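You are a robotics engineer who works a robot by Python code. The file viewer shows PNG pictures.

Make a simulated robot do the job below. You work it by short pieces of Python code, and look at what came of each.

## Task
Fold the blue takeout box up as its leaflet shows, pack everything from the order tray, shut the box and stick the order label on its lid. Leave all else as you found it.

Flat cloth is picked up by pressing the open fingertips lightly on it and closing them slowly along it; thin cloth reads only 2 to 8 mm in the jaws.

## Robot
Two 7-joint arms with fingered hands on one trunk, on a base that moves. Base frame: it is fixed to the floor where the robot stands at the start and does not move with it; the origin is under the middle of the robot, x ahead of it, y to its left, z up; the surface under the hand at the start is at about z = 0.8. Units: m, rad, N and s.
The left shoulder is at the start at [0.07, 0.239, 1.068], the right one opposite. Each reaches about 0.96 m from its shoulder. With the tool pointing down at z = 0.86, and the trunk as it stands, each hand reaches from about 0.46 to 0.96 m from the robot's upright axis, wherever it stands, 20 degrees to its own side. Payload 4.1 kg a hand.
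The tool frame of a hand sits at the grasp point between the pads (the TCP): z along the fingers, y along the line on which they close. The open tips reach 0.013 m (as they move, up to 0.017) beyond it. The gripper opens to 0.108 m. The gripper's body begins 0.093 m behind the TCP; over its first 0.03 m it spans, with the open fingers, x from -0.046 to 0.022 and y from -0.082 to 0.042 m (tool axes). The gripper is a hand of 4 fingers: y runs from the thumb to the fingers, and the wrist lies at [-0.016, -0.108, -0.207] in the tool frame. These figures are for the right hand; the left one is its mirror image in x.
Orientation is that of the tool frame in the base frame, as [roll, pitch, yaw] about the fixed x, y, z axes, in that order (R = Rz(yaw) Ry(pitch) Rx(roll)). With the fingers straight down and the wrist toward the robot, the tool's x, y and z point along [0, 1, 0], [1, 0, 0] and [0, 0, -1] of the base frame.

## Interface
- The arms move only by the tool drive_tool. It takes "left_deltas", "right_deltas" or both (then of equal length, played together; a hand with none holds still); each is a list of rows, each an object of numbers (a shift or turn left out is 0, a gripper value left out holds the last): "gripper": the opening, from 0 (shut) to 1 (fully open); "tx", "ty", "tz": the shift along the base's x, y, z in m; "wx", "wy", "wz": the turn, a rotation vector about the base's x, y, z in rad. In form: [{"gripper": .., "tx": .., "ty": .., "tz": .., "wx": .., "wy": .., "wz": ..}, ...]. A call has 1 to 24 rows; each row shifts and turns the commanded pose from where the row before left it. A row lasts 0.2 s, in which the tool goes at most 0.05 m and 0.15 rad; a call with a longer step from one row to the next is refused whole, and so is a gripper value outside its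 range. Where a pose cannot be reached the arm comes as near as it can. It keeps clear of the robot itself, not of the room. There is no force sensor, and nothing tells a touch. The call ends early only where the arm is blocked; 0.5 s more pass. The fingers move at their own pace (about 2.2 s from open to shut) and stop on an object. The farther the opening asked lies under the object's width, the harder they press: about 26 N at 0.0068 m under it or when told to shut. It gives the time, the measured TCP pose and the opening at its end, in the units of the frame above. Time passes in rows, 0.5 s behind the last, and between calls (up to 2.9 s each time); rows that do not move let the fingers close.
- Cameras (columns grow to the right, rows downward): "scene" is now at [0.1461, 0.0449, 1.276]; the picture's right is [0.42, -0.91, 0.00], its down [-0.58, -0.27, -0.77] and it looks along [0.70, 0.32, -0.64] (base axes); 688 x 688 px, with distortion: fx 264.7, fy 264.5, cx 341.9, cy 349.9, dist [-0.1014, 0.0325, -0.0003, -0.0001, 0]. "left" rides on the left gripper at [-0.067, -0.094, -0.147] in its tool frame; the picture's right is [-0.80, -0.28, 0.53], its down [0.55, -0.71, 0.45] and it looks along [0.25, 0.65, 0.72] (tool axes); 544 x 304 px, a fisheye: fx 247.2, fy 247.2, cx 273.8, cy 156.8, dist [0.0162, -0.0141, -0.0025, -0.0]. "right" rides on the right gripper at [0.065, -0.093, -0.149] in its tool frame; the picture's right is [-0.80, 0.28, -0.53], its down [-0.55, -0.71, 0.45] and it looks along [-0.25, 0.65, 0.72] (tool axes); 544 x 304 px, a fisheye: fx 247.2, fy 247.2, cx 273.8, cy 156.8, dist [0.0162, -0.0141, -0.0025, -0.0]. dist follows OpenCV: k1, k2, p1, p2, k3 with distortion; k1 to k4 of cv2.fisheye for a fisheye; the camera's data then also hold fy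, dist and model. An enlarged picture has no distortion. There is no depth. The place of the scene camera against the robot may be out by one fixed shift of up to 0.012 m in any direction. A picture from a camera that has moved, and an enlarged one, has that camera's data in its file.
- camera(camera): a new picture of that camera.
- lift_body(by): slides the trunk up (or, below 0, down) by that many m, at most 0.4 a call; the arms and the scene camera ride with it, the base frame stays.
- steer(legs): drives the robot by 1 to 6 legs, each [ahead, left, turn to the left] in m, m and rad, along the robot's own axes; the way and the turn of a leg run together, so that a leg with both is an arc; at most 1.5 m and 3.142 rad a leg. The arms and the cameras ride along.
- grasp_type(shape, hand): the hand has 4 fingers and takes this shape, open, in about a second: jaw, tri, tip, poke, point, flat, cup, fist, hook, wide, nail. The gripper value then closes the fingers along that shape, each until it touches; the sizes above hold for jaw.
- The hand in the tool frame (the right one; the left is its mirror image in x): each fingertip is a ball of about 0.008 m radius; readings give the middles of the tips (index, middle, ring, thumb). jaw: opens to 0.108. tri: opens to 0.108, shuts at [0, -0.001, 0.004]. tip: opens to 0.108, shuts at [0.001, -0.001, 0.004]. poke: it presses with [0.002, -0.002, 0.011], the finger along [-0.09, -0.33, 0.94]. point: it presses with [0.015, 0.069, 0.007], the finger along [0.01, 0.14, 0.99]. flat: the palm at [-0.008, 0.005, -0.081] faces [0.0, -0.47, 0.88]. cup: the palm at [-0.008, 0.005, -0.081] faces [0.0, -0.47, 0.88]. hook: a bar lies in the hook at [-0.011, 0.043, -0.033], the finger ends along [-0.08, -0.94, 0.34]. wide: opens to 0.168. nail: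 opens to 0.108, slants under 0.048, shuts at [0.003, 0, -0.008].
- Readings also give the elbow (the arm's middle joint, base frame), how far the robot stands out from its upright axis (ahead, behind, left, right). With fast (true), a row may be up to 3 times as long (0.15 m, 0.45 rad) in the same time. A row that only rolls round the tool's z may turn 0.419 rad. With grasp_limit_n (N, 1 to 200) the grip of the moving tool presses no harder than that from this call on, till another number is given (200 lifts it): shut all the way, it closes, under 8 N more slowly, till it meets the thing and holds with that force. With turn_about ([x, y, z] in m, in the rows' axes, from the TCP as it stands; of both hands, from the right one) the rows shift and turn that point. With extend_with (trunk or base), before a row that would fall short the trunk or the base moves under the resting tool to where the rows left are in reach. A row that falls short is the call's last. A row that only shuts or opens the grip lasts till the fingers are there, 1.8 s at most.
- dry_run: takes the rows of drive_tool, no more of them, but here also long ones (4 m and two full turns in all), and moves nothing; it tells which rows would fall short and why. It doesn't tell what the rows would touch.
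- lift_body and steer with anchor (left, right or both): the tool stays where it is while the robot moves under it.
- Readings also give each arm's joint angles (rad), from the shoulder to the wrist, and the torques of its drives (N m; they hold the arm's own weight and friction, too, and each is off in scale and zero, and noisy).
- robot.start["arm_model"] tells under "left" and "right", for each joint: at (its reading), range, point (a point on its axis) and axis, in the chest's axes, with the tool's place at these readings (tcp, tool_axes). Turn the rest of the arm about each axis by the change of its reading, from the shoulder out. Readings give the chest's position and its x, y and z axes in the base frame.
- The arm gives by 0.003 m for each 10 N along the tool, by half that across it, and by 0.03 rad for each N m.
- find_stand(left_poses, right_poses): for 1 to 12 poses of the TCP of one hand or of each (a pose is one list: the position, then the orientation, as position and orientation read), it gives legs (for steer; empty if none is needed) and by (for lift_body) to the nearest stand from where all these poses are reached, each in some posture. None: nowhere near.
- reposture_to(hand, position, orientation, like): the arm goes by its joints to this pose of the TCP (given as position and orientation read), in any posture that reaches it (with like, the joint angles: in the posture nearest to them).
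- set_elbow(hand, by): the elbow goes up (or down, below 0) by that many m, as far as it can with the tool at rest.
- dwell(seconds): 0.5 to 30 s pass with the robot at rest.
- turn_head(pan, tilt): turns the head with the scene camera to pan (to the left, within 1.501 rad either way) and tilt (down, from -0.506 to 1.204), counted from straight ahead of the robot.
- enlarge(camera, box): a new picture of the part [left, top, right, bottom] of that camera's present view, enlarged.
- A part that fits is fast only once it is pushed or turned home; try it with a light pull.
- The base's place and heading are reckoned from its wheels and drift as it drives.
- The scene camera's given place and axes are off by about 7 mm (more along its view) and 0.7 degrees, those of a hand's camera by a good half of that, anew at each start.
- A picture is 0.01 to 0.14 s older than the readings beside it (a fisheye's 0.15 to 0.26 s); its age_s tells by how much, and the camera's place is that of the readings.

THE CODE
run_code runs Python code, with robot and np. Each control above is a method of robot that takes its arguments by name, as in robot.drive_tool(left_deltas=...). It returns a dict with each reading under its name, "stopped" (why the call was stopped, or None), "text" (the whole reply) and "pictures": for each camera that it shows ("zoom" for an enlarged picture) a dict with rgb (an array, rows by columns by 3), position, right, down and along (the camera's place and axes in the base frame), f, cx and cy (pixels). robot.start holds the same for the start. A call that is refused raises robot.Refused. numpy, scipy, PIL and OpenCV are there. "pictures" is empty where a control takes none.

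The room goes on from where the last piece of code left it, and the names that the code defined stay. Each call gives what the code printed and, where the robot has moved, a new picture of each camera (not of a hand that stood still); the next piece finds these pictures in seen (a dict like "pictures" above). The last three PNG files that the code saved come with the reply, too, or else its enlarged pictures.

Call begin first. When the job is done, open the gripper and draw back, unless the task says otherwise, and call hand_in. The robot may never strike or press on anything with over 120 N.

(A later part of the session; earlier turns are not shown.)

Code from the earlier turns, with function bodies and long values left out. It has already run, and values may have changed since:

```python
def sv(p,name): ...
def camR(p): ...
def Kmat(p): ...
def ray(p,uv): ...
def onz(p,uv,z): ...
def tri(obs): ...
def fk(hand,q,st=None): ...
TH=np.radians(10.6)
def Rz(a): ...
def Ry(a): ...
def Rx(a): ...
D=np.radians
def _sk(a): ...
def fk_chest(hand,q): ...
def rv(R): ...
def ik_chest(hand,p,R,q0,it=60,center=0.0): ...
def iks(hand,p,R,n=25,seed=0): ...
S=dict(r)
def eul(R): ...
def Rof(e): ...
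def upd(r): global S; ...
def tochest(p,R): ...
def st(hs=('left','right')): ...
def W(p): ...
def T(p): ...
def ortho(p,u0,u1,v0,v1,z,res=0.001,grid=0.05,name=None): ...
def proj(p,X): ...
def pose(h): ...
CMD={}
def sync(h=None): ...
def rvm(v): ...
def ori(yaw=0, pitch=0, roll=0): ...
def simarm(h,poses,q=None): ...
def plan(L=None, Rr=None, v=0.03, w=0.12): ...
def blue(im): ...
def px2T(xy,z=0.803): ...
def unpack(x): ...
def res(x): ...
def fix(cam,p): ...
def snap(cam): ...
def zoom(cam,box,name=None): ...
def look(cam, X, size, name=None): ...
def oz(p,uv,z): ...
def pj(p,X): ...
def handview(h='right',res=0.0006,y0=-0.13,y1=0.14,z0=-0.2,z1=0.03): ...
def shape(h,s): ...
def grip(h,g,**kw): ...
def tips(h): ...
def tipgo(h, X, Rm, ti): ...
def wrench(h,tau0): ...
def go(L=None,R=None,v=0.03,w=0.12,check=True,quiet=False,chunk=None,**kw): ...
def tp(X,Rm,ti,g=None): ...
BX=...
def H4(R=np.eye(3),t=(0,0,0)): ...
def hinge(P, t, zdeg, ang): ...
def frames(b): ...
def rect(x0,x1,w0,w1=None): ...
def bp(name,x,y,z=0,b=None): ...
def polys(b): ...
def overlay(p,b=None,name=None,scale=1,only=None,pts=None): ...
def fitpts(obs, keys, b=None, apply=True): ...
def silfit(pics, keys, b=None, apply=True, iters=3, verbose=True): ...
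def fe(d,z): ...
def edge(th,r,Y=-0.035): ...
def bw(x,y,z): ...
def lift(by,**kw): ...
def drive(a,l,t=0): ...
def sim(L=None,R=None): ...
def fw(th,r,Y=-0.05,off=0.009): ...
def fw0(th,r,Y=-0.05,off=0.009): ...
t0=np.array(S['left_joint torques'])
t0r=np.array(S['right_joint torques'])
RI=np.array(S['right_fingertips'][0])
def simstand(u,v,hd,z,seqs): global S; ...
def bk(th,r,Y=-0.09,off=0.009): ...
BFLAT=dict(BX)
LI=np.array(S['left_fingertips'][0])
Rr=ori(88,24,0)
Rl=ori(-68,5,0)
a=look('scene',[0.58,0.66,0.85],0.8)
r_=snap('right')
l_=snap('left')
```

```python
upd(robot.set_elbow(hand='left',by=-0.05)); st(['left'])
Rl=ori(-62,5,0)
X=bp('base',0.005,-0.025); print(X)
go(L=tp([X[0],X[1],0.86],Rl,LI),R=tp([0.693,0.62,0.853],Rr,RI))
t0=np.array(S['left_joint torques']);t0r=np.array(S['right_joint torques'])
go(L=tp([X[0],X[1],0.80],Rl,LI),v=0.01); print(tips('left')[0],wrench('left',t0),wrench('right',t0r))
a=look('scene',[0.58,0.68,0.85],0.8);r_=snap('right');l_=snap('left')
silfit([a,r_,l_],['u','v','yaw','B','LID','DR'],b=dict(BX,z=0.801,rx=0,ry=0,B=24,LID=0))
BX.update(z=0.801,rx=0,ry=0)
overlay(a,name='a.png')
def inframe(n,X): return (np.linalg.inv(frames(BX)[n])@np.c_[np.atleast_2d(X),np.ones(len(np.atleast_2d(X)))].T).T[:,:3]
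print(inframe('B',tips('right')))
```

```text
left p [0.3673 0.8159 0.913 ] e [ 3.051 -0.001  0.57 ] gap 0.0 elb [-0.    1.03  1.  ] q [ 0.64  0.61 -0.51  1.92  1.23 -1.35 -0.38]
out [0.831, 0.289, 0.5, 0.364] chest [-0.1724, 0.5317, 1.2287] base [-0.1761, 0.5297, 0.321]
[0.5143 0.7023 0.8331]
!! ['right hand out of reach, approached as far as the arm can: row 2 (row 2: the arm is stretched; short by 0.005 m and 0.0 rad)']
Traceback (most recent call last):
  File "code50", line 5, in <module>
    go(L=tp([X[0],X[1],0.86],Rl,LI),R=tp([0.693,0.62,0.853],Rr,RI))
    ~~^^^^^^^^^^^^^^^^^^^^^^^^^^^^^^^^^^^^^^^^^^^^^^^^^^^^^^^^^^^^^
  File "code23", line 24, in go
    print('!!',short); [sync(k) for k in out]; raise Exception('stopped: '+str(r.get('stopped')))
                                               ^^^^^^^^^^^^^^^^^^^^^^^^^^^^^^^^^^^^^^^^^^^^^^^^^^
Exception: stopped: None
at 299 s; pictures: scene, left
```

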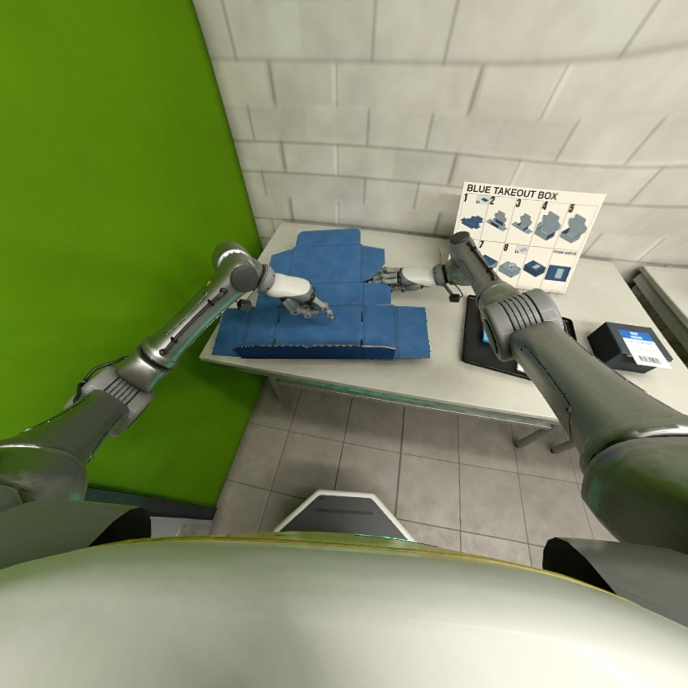

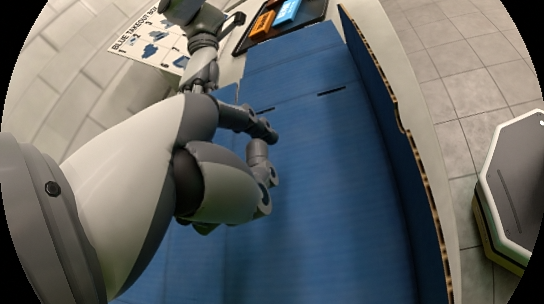

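```python
def drive_anch(a,l,t=0,anchor='both'):
    upd(robot.steer(legs=[[a,l,t]],anchor=anchor)); b1=np.array(S['robot x, y, heading'])
    print('base',T([b1[0],b1[1],0])[:2],np.degrees(b1[2]-TH),[(pose(k)[0]-CMD[k][0]).round(4) for k in CMD]); sync()
drive_anch(0.04,-0.005,0.05); st()
go(L=tp([X[0],X[1],0.86],Rl,LI),R=tp([0.693,0.62,0.853],Rr,RI))
t0=np.array(S['left_joint torques']);t0r=np.array(S['right_joint torques'])
go(L=tp([X[0],X[1],0.80],Rl,LI),v=0.01); print(tips('left')[0],wrench('left',t0),wrench('right',t0r))
a=look('scene',[0.58,0.68,0.85],0.8);r_=snap('right');l_=snap('left')
silfit([a,r_,l_],['u','v','yaw','B','LID','DR'],b=dict(BX,z=0.801,rx=0,ry=0,B=24,LID=0))
BX.update(z=0.801,rx=0,ry=0)
overlay(a,name='a.png')
def inframe(n,X): return (np.linalg.inv(frames(BX)[n])@np.c_[np.atleast_2d(X),np.ones(len(np.atleast_2d(X)))].T).T[:,:3]
print(inframe('B',tips('right')))
```

```text
base [-0.0349  0.5522] 10.484846860814294 [array([ 0.0016, -0.0028, -0.0002]), array([-0.0047, -0.0008,  0.0004])]
left p [0.3546 0.8372 0.8736] e [3.054 0.002 0.642] gap 0.0 elb [-0.02  1.04  0.97] q [ 0.51  0.61 -0.53  2.02  1.14 -1.32 -0.35]
right p [0.59   0.6522 0.7975] e [ 2.727  0.    -2.991] gap 0.0001 elb [0.32 0.33 0.98] q [ 0.7   0.42 -0.24  1.1   1.52 -1.28 -1.24]
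out [0.783, 0.289, 0.509, 0.43] chest [-0.1337, 0.5398, 1.2278] base [-0.1359, 0.5364, 0.368]
left at [0.4932 0.7729 0.8537] err mm [-1.6  2.1  0.4] deg [-0.1 -0.3 -0.2] gap 0.0 elb [0.15 1.03 0.96]
right at [0.7015 0.5358 0.7916] err mm [ 0.3 -1.   0.7] deg [-0.2  0.1  0. ] gap 0.0001 elb [0.37 0.28 0.98]
left at [0.4971 0.7723 0.7993] err mm [2.3 1.6 6. ] deg [-1.4 -0.8 -0. ] gap 0.0 elb [0.13 1.02 0.94]
[0.518  0.7033 0.8099] [ 1.2497  1.9357 12.2587] [ 0.2343 -1.9655 -5.0838]
{'u': 0.5032, 'v': 0.7371, 'yaw': 9.09, 'B': 29.0, 'LID': -3.5, 'DR': 22.6}
[[ 0.0946 -0.1461  0.0002]
 [ 0.1215 -0.1376 -0.008 ]
 [ 0.1384 -0.1522 -0.0207]
 [ 0.0822 -0.1907 -0.0027]]
at 303 s; pictures: scene, right, left, a.png
```

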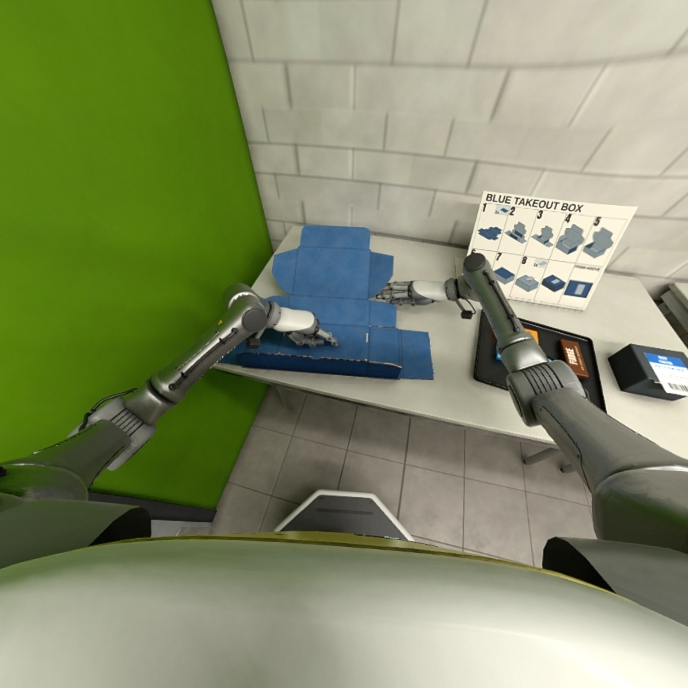

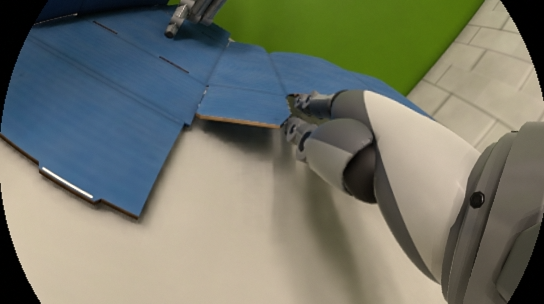

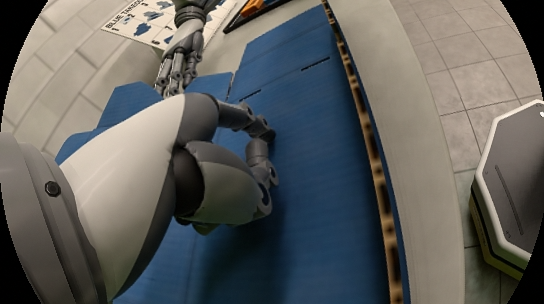

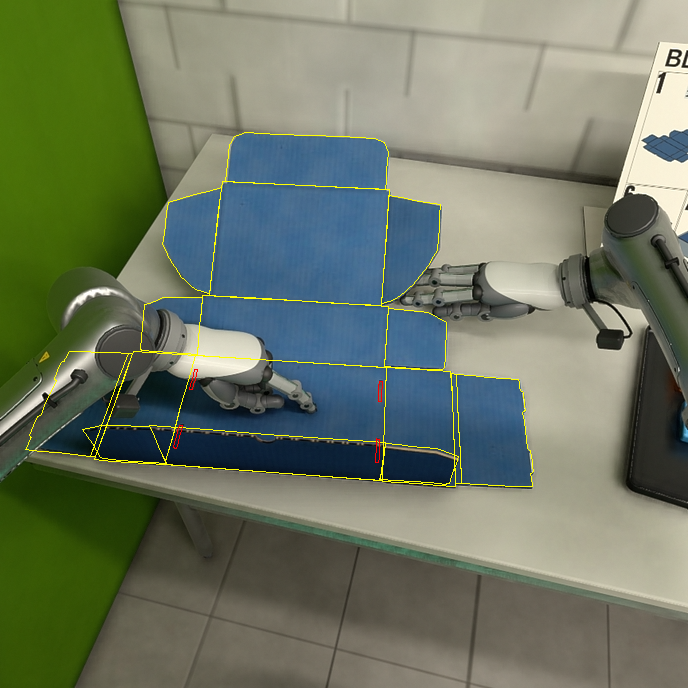

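```python
def Rbox(): return Rz(D(BX['yaw']))
def bk(th,r,Y=-0.085,off=0.009): return bp('B',r,Y,-off,b=dict(BX,B=th))
def Rb(phi,yaw=85,pitch=22): return Rbox()@Ry(-D(phi))@ori(yaw,pitch,0)
print(bk(24,0.112,-0.146),tips('right')[0])
go(R=tp(bk(24,0.112,-0.142,0.008),Rb(20,82),RI),v=0.008,w=0.06); print(inframe('B',tips('right')),tips('right')[:,2])
go(R=tp(bk(24,0.112,-0.085,0.009),Rb(20,85),RI),v=0.008,w=0.06); print(wrench('left',t0),wrench('right',t0r))
a=look('scene',[0.58,0.68,0.85],0.8);r_=snap('right');l_=snap('left')
silfit([a,r_,l_],['u','v','yaw','B','LID','DR'],b=dict(BX,DR=5))
overlay(a,name='a.png');print(inframe('B',tips('right')))
```

```text
[0.7139 0.6229 0.8383] [0.6908 0.6192 0.847 ]
right at [0.7452 0.5464 0.7842] err mm [-0.3  1.1  0.8] deg [-0.3 -0.1  0. ] gap 0.1034 elb [0.38 0.29 0.98]
[[ 0.1116 -0.1388 -0.0088]
 [ 0.136  -0.1309 -0.0185]
 [ 0.1564 -0.1449 -0.025 ]
 [ 0.0997 -0.1867 -0.0265]] [0.8474 0.8508 0.8549 0.8261]
right at [0.7419 0.6009 0.7831] err mm [ 0.8 -1.5 -0.9] deg [-0.   0.3 -0.1] gap 0.1034 elb [0.39 0.33 0.99]
[-0.938   0.4651 14.2672] [ 2.1055 -3.3523 -1.2215]
{'u': 0.4983, 'v': 0.7386, 'yaw': 11.79, 'B': 28.1, 'LID': 7.5, 'DR': 20.9}
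[[ 0.1098 -0.0966 -0.0148]
 [ 0.1358 -0.087  -0.017 ]
 [ 0.1574 -0.1021 -0.0253]
 [ 0.1009 -0.1443 -0.027 ]]
at 308 s; pictures: scene, right, left, a.png
```

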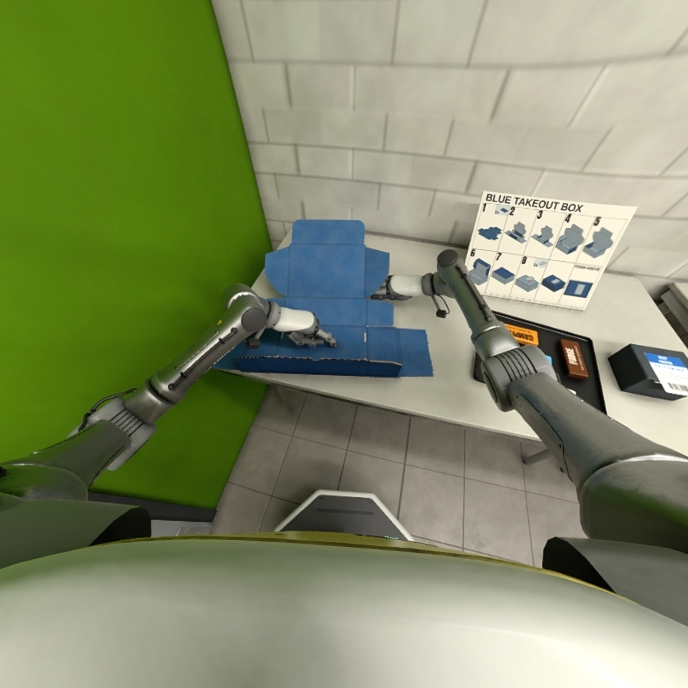

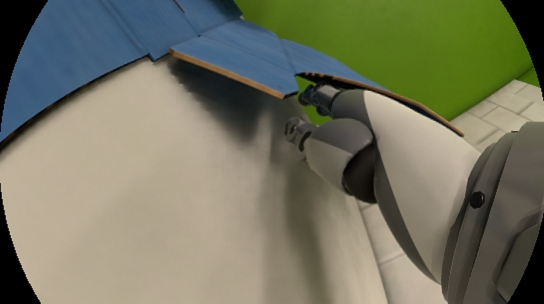

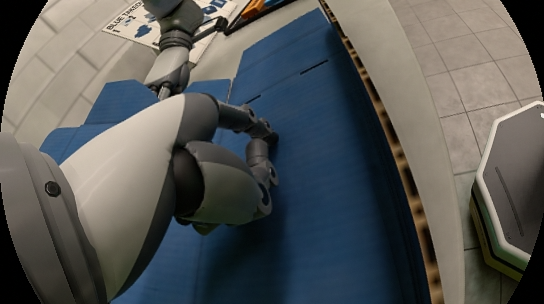

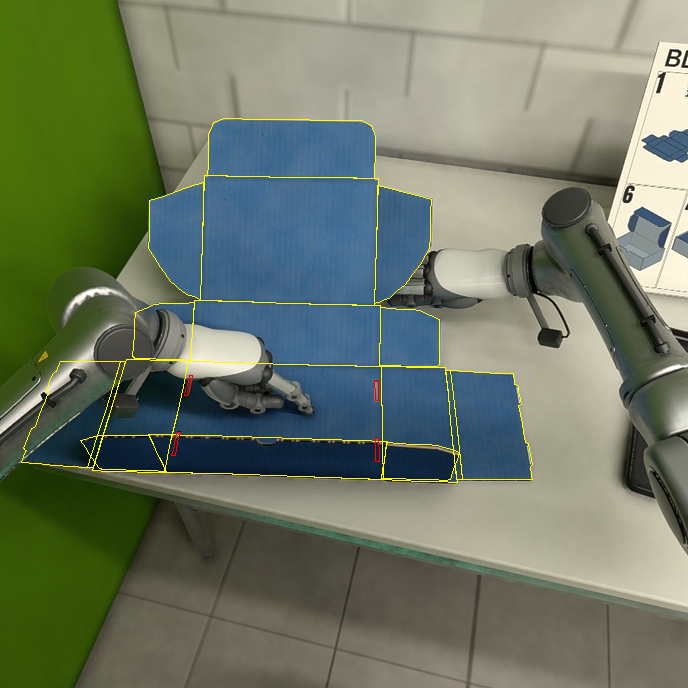

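```python
print(inframe('base',tips('left')[0]))
go(L=(CMD['left'][0]+[0,0,-0.003],None),quiet=True)
seq=[(35,0.110,20,86,25),(45,0.108,20,88,26),(55,0.105,20,91,26),(65,0.102,20,94,25),(75,0.10,20,96,23),(85,0.10,20,98,20)]
sim(R=[tp(bk(t_,r_,-0.09,0.010),Rb(ph,yw,pt),RI) for t_,r_,ph,yw,pt in seq])
for t_,r_,ph,yw,pt in seq:
    go(R=tp(bk(t_,r_,-0.09,0.010),Rb(ph,yw,pt),RI),v=0.008,w=0.05,quiet=True); print(t_,wrench('left',t0),wrench('right',t0r),tips('left')[0])
a=look('scene',[0.55,0.70,0.92],0.8);r_=snap('right');l_=snap('left')
silfit([a,r_,l_],['u','v','yaw','B','LID','DR'],b=dict(BX,B=84,LID=5,DR=5))
overlay(a,name='a.png');print(inframe('B',tips('right')))
```

```text
[[ 0.0087 -0.0343  0.0074]]
right [ 0.7303  0.3971 -0.3321  1.321   1.4619 -1.3552 -1.447 ] {'err': 0.0, 'maxv': 0.474, 'minz': 0.909, 'mg': 0.652, 'dq': 0.127}
35 [-0.7783  1.6314 17.5983] [ 2.7894 -3.3179 -2.3055] [0.5131 0.7062 0.8081]
45 [-0.5737  0.4879 16.1786] [ 2.8709 -1.3268 -1.9968] [0.5134 0.7065 0.8089]
55 [-0.3982  0.579  17.0235] [ 3.3544 -0.7043  0.2055] [0.5132 0.7066 0.8088]
65 [-0.151   0.1316 16.9887] [ 2.9452 -0.3518 -0.2134] [0.5135 0.7063 0.8084]
75 [-0.0388 -0.0379 16.6198] [ 2.8795 -0.0884  1.6314] [0.5134 0.7062 0.8084]
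85 [ 0.5424 -0.296  15.6625] [ 1.5654 -1.1277  2.1688] [0.5134 0.7062 0.8085]
{'u': 0.4988, 'v': 0.7398, 'yaw': 11.52, 'B': 84.6, 'LID': 7.0, 'DR': 11.3}
[[ 0.1039 -0.0892 -0.0077]
 [ 0.111  -0.0736 -0.0264]
 [ 0.1196 -0.0818 -0.0513]
 [ 0.0938 -0.1375 -0.0165]]
at 315 s; pictures: scene, right, left, a.png
```

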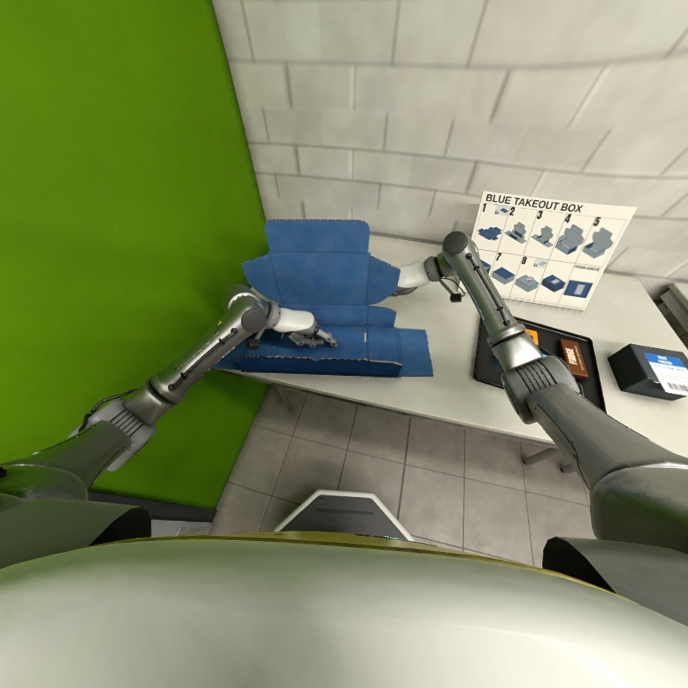

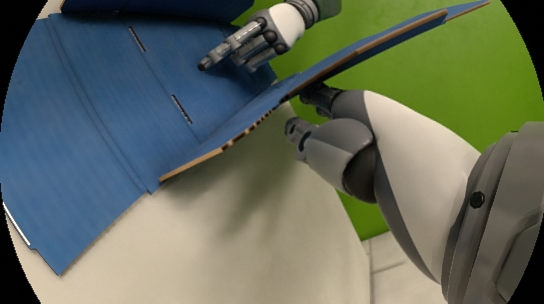

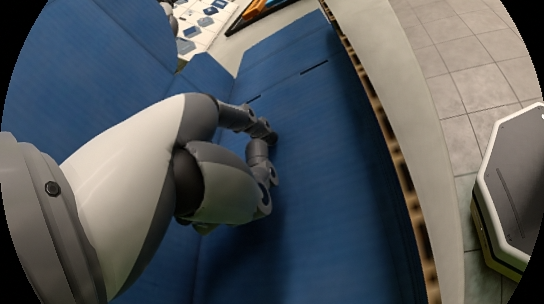

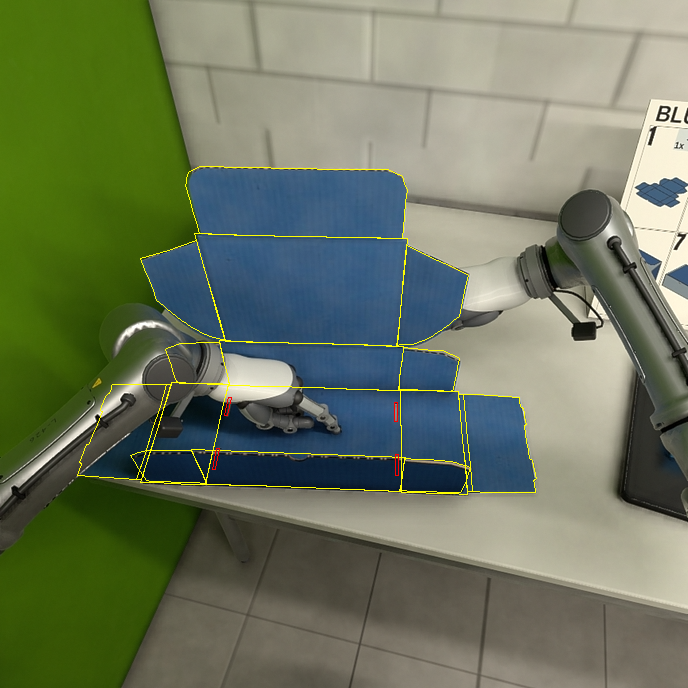

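```python
go(R=[tp(bk(t_,0.10,-0.09,0.010),Rb(20,yw,22),RI) for t_,yw in ((70,96),(55,94),(45,92))],v=0.012)
go(L=(CMD['left'][0]+[0,0,0.03],None),quiet=True)
a=look('scene',[0.55,0.70,0.92],0.8); silfit([a,snap('right')],['u','v','yaw','B','LID','DR'],b=dict(BX,B=53,LID=0,DR=5))
Rl=Rbox()@ori(-60,0,0)
go(L=tp(bw(-0.025,-0.04,0.83),Rl,LI)); t0=np.array(S['left_joint torques'])
go(L=tp(bw(-0.025,-0.04,0.80),Rl,LI),v=0.01); print(wrench('left',t0))
t0r=np.array(S['right_joint torques'])
seq=[(60,0.095,20,95,22),(75,0.092,20,96,22),(90,0.09,20,99,20),(100,0.09,20,100,18),(110,0.09,20,102,16)]
for t_,r_,ph,yw,pt in seq:
    go(R=tp(bk(t_,r_,-0.085,0.009),Rb(ph,yw,pt),RI),v=0.008,w=0.05,quiet=True); print(t_,wrench('left',t0),wrench('right',t0r),tips('left')[0])
a=look('scene',[0.52,0.70,0.92],0.8);r_=snap('right');l_=snap('left')
silfit([a,r_],['u','v','yaw','B','LID','DR'],b=dict(BX,B=108,LID=3,DR=5))
overlay(a,name='a.png');overlay(r_,name='b.png',scale=1.5);print(inframe('B',tips('right')))
```

```text
right at [0.7244 0.6086 0.8137] err mm [-0.5  0.8 -0.2] deg [-0.1  0.1 -0.2] gap 0.0001 elb [0.4  0.33 1.01]
{'u': 0.4972, 'v': 0.7398, 'yaw': 11.52, 'B': 53.6, 'LID': -3.5, 'DR': 10.5}
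left at [0.4438 0.7594 0.8301] err mm [-1.7  1.6  0.7] deg [-0.1 -0.4 -0.3] gap 0.0 elb [0.1  1.01 0.92]
left at [0.4449 0.7585 0.8043] err mm [-0.6  0.7  4.9] deg [-1.6 -1.3 -0.2] gap 0.0 elb [0.09 1.01 0.92]
[ 0.7343  2.7535 12.5311]
60 [ 1.5378  2.8327 11.8805] [ 1.479   0.7686 -2.793 ] [0.4798 0.6981 0.808 ]
75 [ 1.4838  2.1624 11.7849] [1.0772 0.3444 0.8017] [0.4794 0.6986 0.8078]
90 [ 1.936   1.658  12.0784] [1.4064 0.2465 0.6294] [0.4796 0.6982 0.8079]
100 [ 1.4725  2.2481 13.2664] [1.3288 0.673  0.7651] [0.4796 0.6984 0.8084]
110 [ 1.832   1.9688 11.6022] [0.7704 0.9402 2.6282] [0.4795 0.6986 0.8082]
{'u': 0.4936, 'v': 0.7415, 'yaw': 8.82, 'B': 108.0, 'LID': -1.6, 'DR': 5.3}
[[ 0.0948 -0.0843 -0.0126]
 [ 0.0919 -0.067  -0.0318]
 [ 0.0906 -0.072  -0.0578]
 [ 0.0834 -0.1328 -0.0233]]
at 327 s; pictures: scene, right, left, a.png, b.png
```

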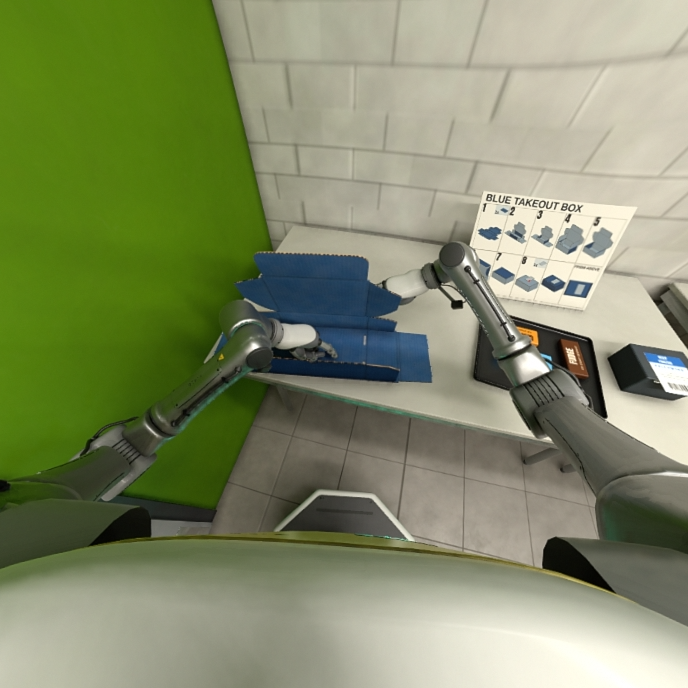

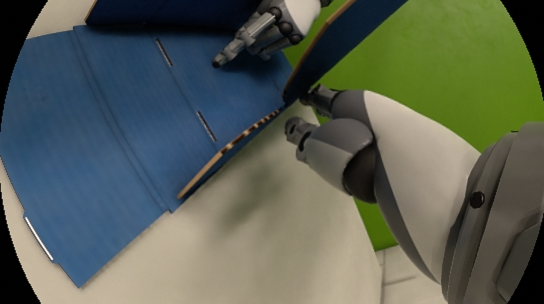

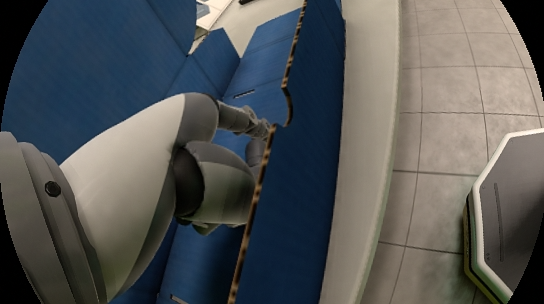

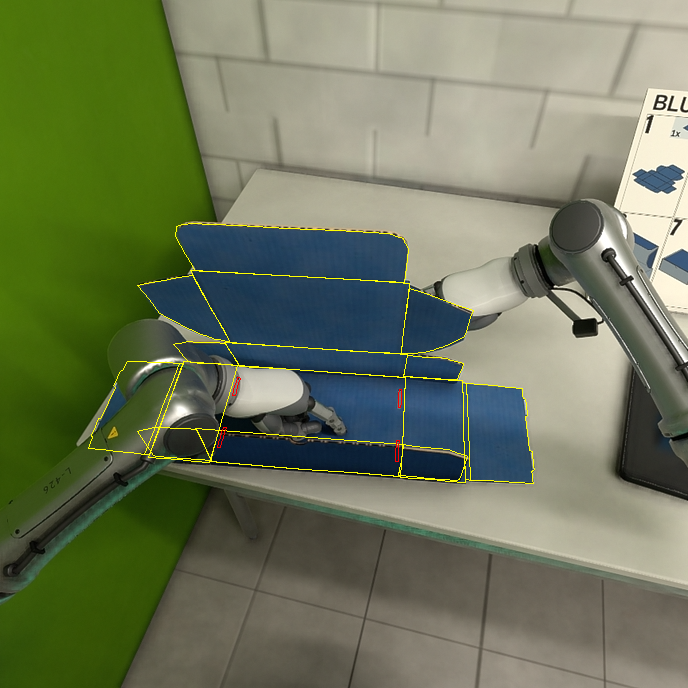

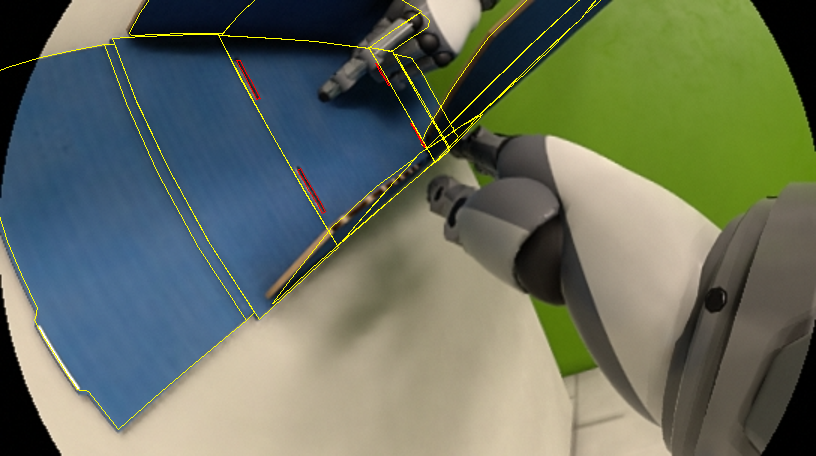

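```python
for t_ in (113,118,122):
    go(R=tp(bk(t_,0.092,-0.08,0.011),Rb(20,103,16),RI),v=0.008,w=0.05,quiet=True); print(t_,wrench('left',t0),wrench('right',t0r),tips('left')[0])
a=look('scene',[0.50,0.70,0.92],0.8);r_=snap('right')
silfit([a,r_],['u','v','yaw','B','LID','DR'],b=dict(BX,B=120))
overlay(a,name='a.png')
go(R=[tp(bk(t_,0.092,-0.08,0.011),Rb(20,100,18),RI) for t_ in (105,90,75)],v=0.012)
a=look('scene',[0.52,0.70,0.92],0.8);r_=snap('right')
silfit([a,r_],['u','v','yaw','B','LID','DR'],b=dict(BX,B=89,LID=0))
overlay(a,name='b.png');overlay(r_,name='c.png',scale=1.5)
```

```text
113 [ 1.8452  1.4219 11.3847] [ 0.4382 -0.6868  2.6079] [0.4789 0.6971 0.8074]
118 [ 2.1954  1.112  12.2536] [ 0.9964 -0.3471  2.5661] [0.4792 0.6983 0.8092]
122 [ 2.4022  0.8773 11.9566] [0.1299 0.793  3.0077] [0.479  0.6982 0.8091]
{'u': 0.4915, 'v': 0.741, 'yaw': 8.64, 'B': 123.5, 'LID': -3.1, 'DR': 4.4}
right at [0.676  0.602  0.8475] err mm [0.1 0.5 1.3] deg [-0.3  0.3 -0.2] gap 0.0001 elb [0.38 0.29 0.98]
{'u': 0.4958, 'v': 0.7424, 'yaw': 8.64, 'B': 82.2, 'LID': -0.7, 'DR': 4.3}
at 331 s; pictures: scene, right, left, a.png, b.png, c.png
```

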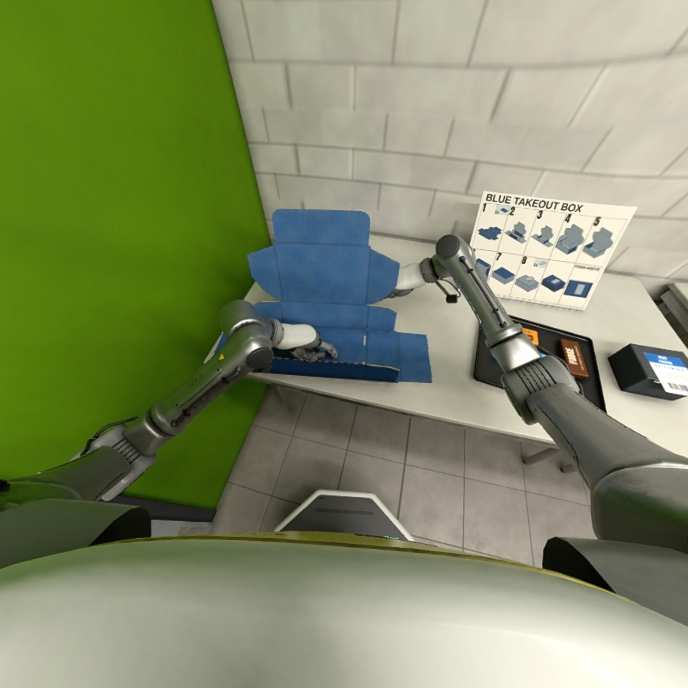

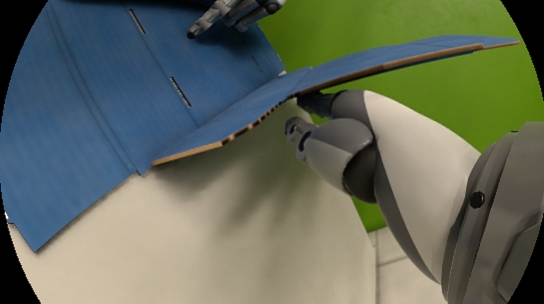

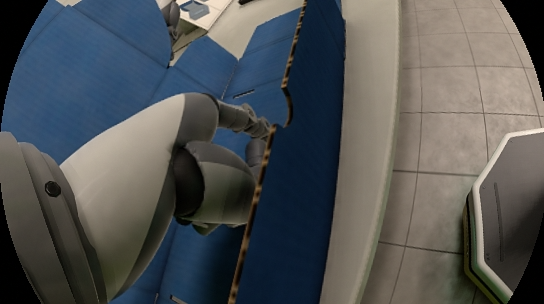

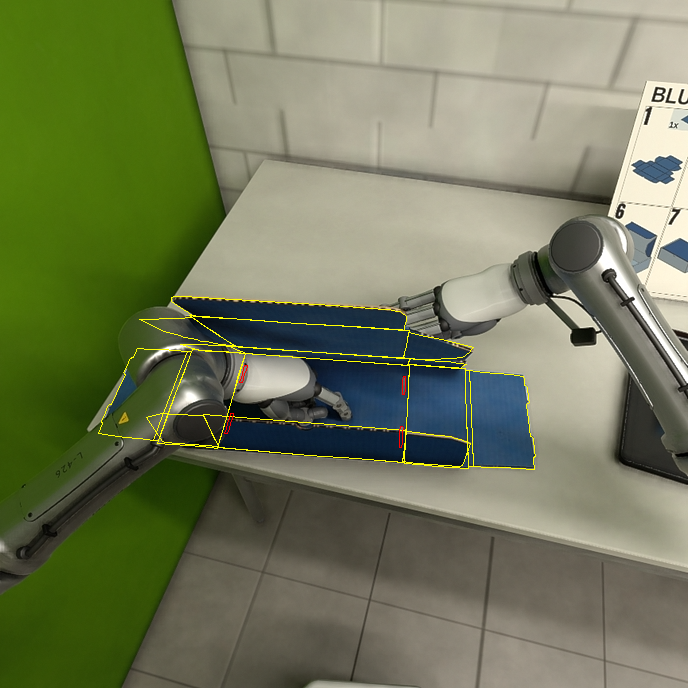

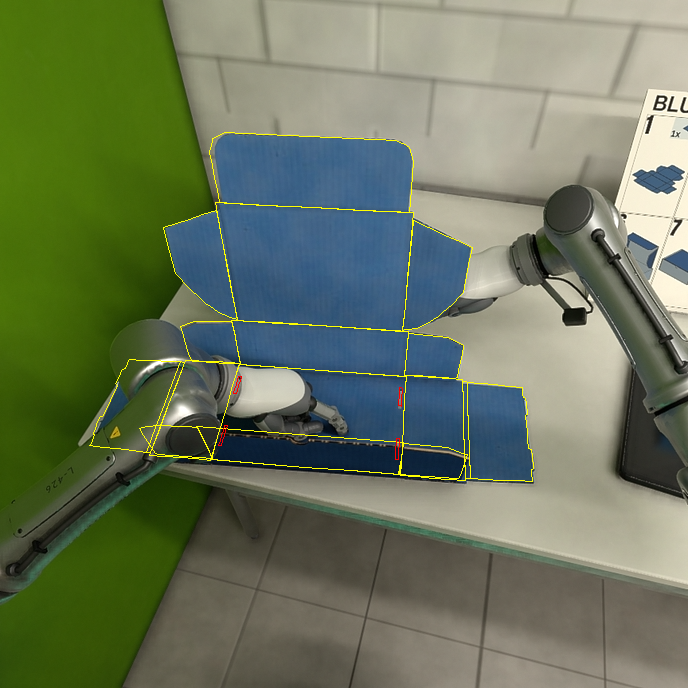

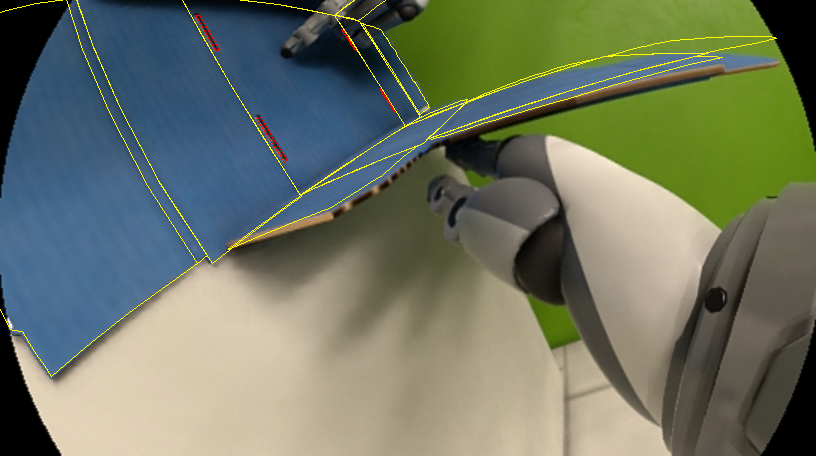

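```python
go(R=[tp(bk(60,0.092,-0.08,0.011),Rb(20,98,18),RI)],v=0.012); upd(robot.dwell(seconds=1))
a=look('scene',[0.52,0.70,0.92],0.8);r_=snap('right')
silfit([a,r_],['u','v','yaw','B','LID','DR'])
for t_ in (80,95,110,120,126,131):
    go(R=tp(bk(t_,0.092,-0.08,0.011),Rb(20 if t_<115 else 30,100 if t_<115 else 103,16),RI),v=0.01,w=0.06,quiet=True); print(t_,wrench('left',t0),wrench('right',t0r),tips('left')[0])
a=look('scene',[0.50,0.70,0.92],0.8);r_=snap('right')
silfit([a,r_],['u','v','yaw','B','LID','DR'],b=dict(BX,B=130,LID=-8))
overlay(a,name='a.png')
go(R=[tp(bk(t_,0.092,-0.08,0.011),Rb(20,100,18),RI) for t_ in (115,100,85,70)],v=0.012); upd(robot.dwell(seconds=1))
a=look('scene',[0.52,0.70,0.92],0.8);r_=snap('right')
silfit([a,r_],['u','v','yaw','B','LID','DR'],b=dict(BX,B=87,LID=0))
overlay(a,name='b.png');overlay(r_,name='c.png',scale=1.5)
```

```text
right at [0.7    0.6048 0.8332] err mm [ 1.6 -0.1 -0.1] deg [-0.2  0.3  0.1] gap 0.0001 elb [0.39 0.3  1.  ]
{'u': 0.4941, 'v': 0.7417, 'yaw': 8.64, 'B': 80.7, 'LID': -0.7, 'DR': -5.7}
80 [ 2.7658 -0.3906 10.4845] [-1.6833 -0.8958  2.6229] [0.4793 0.6971 0.8083]
95 [ 2.2605  0.2894 11.5943] [-1.0379 -0.6426  2.3346] [0.4793 0.6972 0.8088]
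110 [ 2.4209  0.4009 11.954 ] [-1.1334 -0.3535  3.5752] [0.4797 0.6974 0.8084]
120 [ 2.7952  0.277  11.0634] [-1.8983  0.2465  3.9513] [0.4796 0.6977 0.8085]
126 [ 2.0353  0.7232 12.3902] [ 0.1827 -0.064   4.7396] [0.4796 0.6977 0.8084]
131 [ 0.8784  0.4837 13.2897] [2.7402 1.2531 3.2692] [0.4795 0.6974 0.8083]
{'u': 0.4942, 'v': 0.7417, 'yaw': 8.64, 'B': 130.0, 'LID': -10.0, 'DR': 5.3}
right at [0.6855 0.6042 0.8433] err mm [-0.3  0.9  0.4] deg [-0.2  0.1  0.1] gap 0.0001 elb [0.39 0.29 1.  ]
{'u': 0.4908, 'v': 0.7415, 'yaw': 9.33, 'B': 87.0, 'LID': 4.6, 'DR': 10.2}
at 343 s; pictures: scene, right, a.png, b.png, c.png
```

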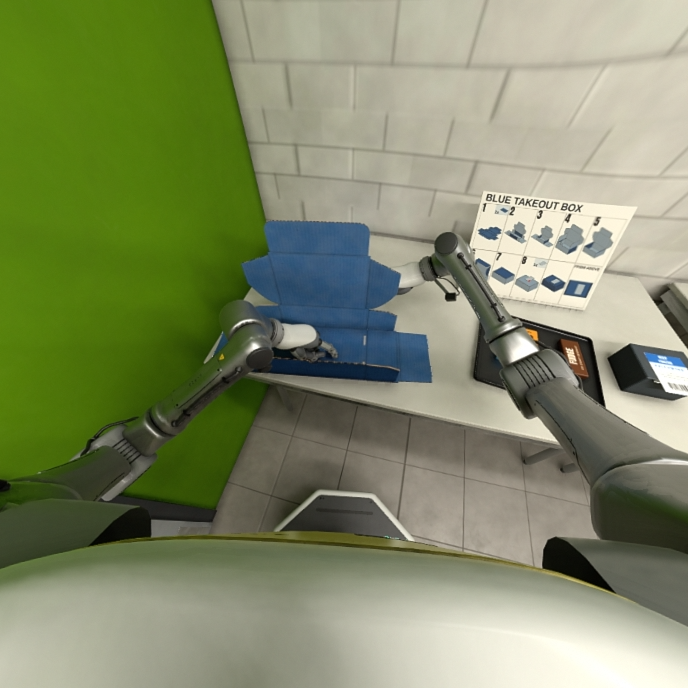

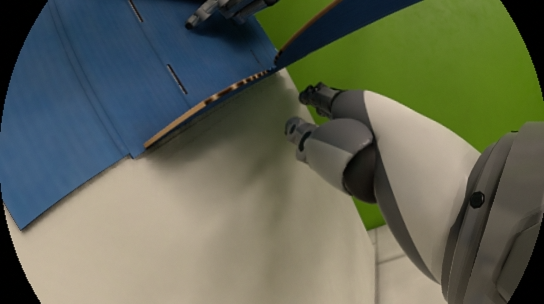

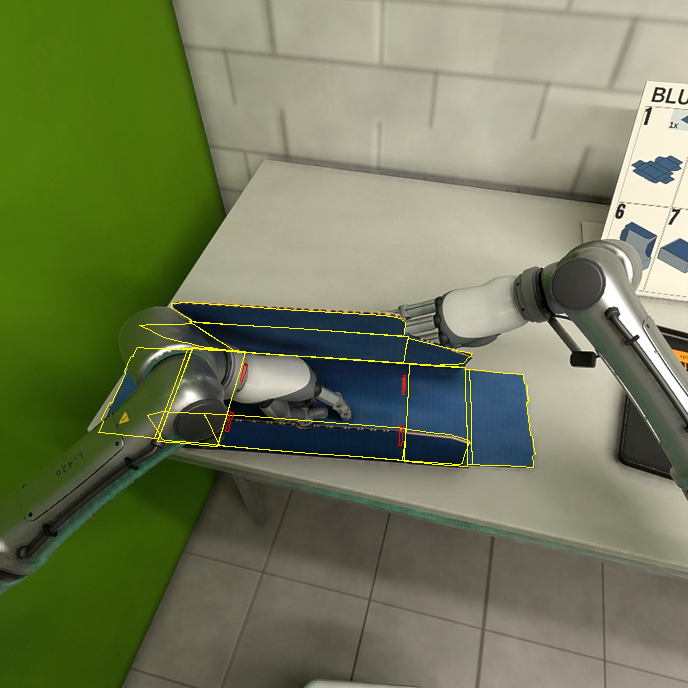

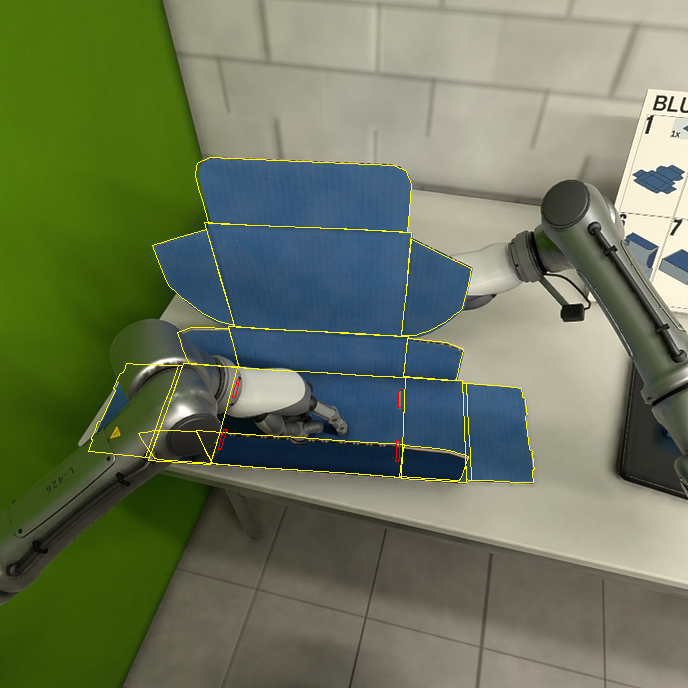

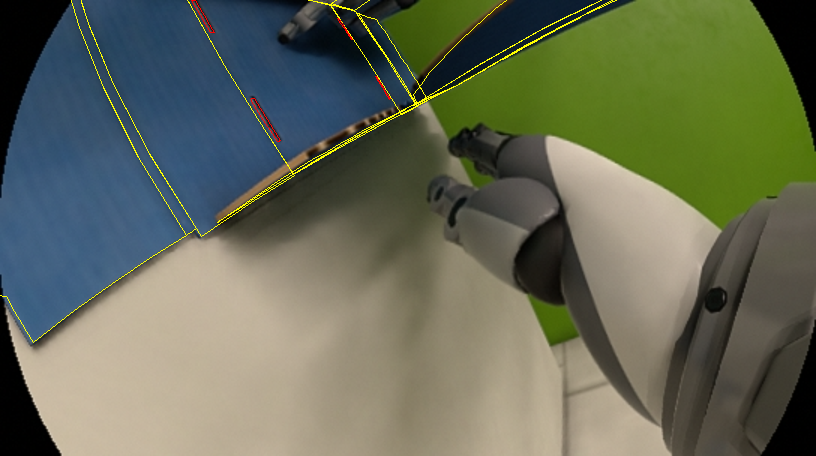

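```python
p,Rm=CMD['right']
go(R=[(p+Rbox()@np.array([0.0,-0.13,0.02]),None),(p+Rbox()@np.array([-0.08,-0.17,0.14]),ori(70,15,0))])
go(L=(CMD['left'][0]+[0.008,0,0.02],None),quiet=True)
go(L=(CMD['left'][0]+[-0.02,0,0.10],None)); st()
a=look('scene',[0.50,0.70,0.92],0.8)
silfit([a,snap('right'),snap('left')],['u','v','yaw','B','LID','DR','F'])
overlay(a,name='b.png')
```

```text
right at [0.6364 0.4225 0.9829] err mm [ 1.9 -0.1  0. ] deg [-0.   0.1 -0.2] gap 0.0001 elb [0.32 0.14 1.  ]
left at [0.4315 0.7588 0.9212] err mm [-2.   0.9  1.8] deg [-0.1 -0.4 -0.3] gap 0.0003 elb [0.13 1.03 0.95]
left p [0.2846 0.8252 0.9212] e [ 3.136 -0.005  0.904] gap 0.0003 elb [-0.06  1.04  0.95] q [ 0.43  0.62 -0.51  2.36  0.89 -1.52  0.1 ]
right p [0.5482 0.5325 0.9827] e [2.882 0.    2.976] gap 0.0001 elb [0.29 0.19 1.  ] q [ 0.49  0.74 -0.1   1.93  1.35 -1.36 -0.4 ]
out [0.727, 0.289, 0.518, 0.56] chest [-0.1334, 0.5393, 1.2274] base [-0.1359, 0.5364, 0.368]
{'u': 0.492, 'v': 0.741, 'yaw': 9.33, 'B': 87.0, 'LID': 4.6, 'DR': 10.8, 'F': 89.6}
at 348 s; pictures: scene, right, left, b.png
```

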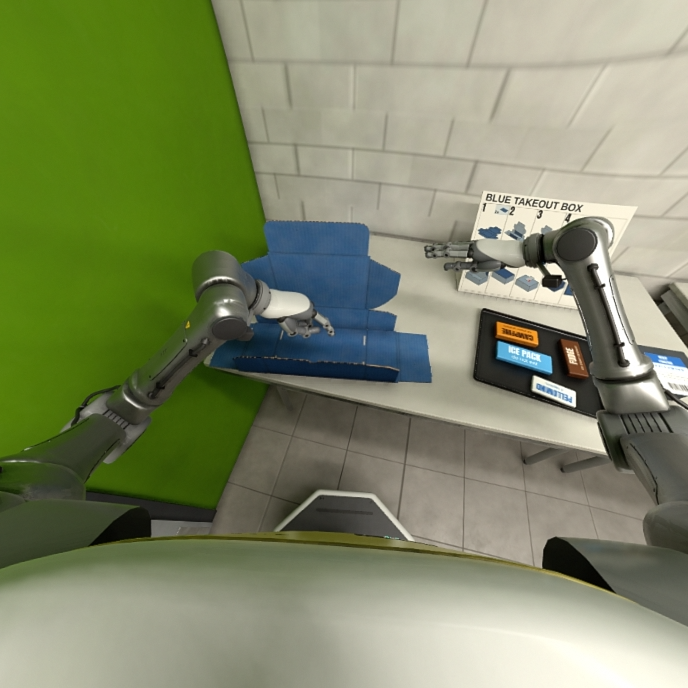

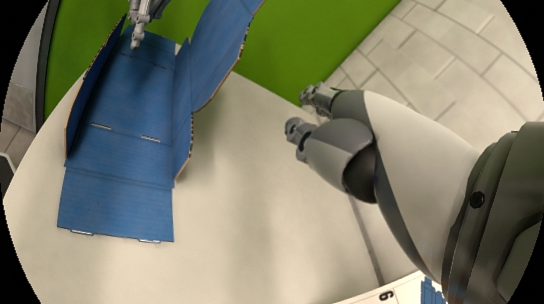

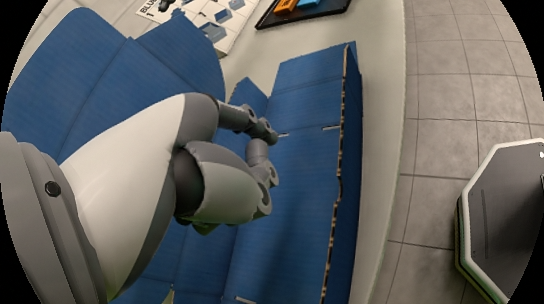

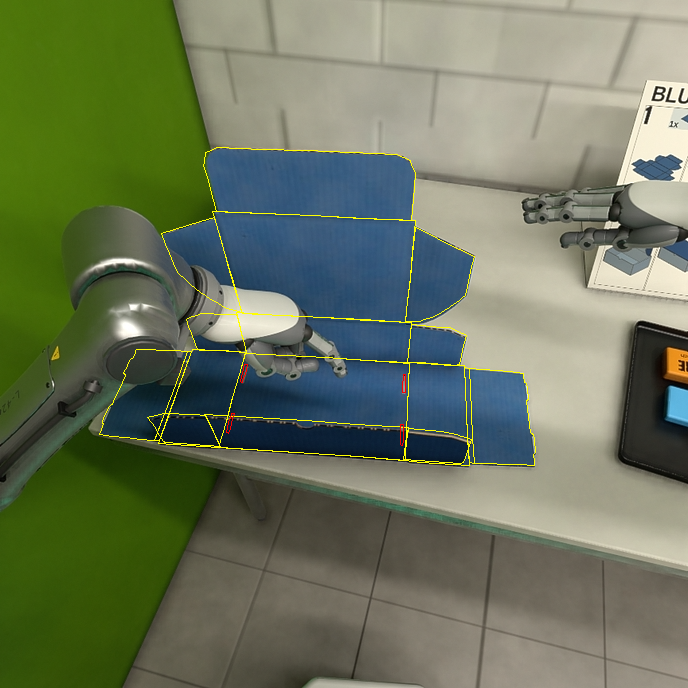

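```python
go(R=((0.55,0.36,0.98),ori(45,5,0)),quiet=True)
lift(0.07)
drive(-0.15,0,0); drive(0,0.02,-0.17)
upd(robot.set_elbow(hand='left',by=-0.04))
upd(robot.turn_head(pan=0.1,tilt=0.85))
a=look('scene',[0.50,0.70,0.92],0.8)
silfit([a,snap('right'),snap('left')],['u','v','yaw','B','LID','DR'])
overlay(a,name='b.png'); st()
c=snap('scene'); ortho(c,0.3,1.15,0.0,1.1,0.80,res=0.0015,name='o1.png')
```

```text
lift [array([-0.0016,  0.001 ,  0.0006]), array([ 0.0012, -0.0018, -0.0013])] [-0.1339, 0.5394, 1.2954]
base [-0.1839  0.5305] 10.427551081301212
base [-0.1854  0.5506] 1.0883390206687924
{'u': 0.492, 'v': 0.7458, 'yaw': 9.51, 'B': 87.0, 'LID': 4.6, 'DR': 12.3}
left p [0.1802 0.7178 0.9908] e [ 3.138 -0.002  0.74 ] gap 0.0003 elb [-0.12  0.92  0.98] q [ 0.36  0.41 -0.36  2.34  0.82 -1.73 -0.05]
right p [0.3084 0.3201 1.0486] e [ 3.05  -0.004  2.375] gap 0.0001 elb [0.01 0.04 1.05] q [ 0.26  0.82 -0.05  2.33  1.   -1.49  0.16]
out [0.657, 0.289, 0.447, 0.596] chest [-0.2795, 0.5055, 1.2961] base [-0.2835, 0.507, 0.204]
at 357 s; pictures: scene, right, left, b.png, o1.png
```

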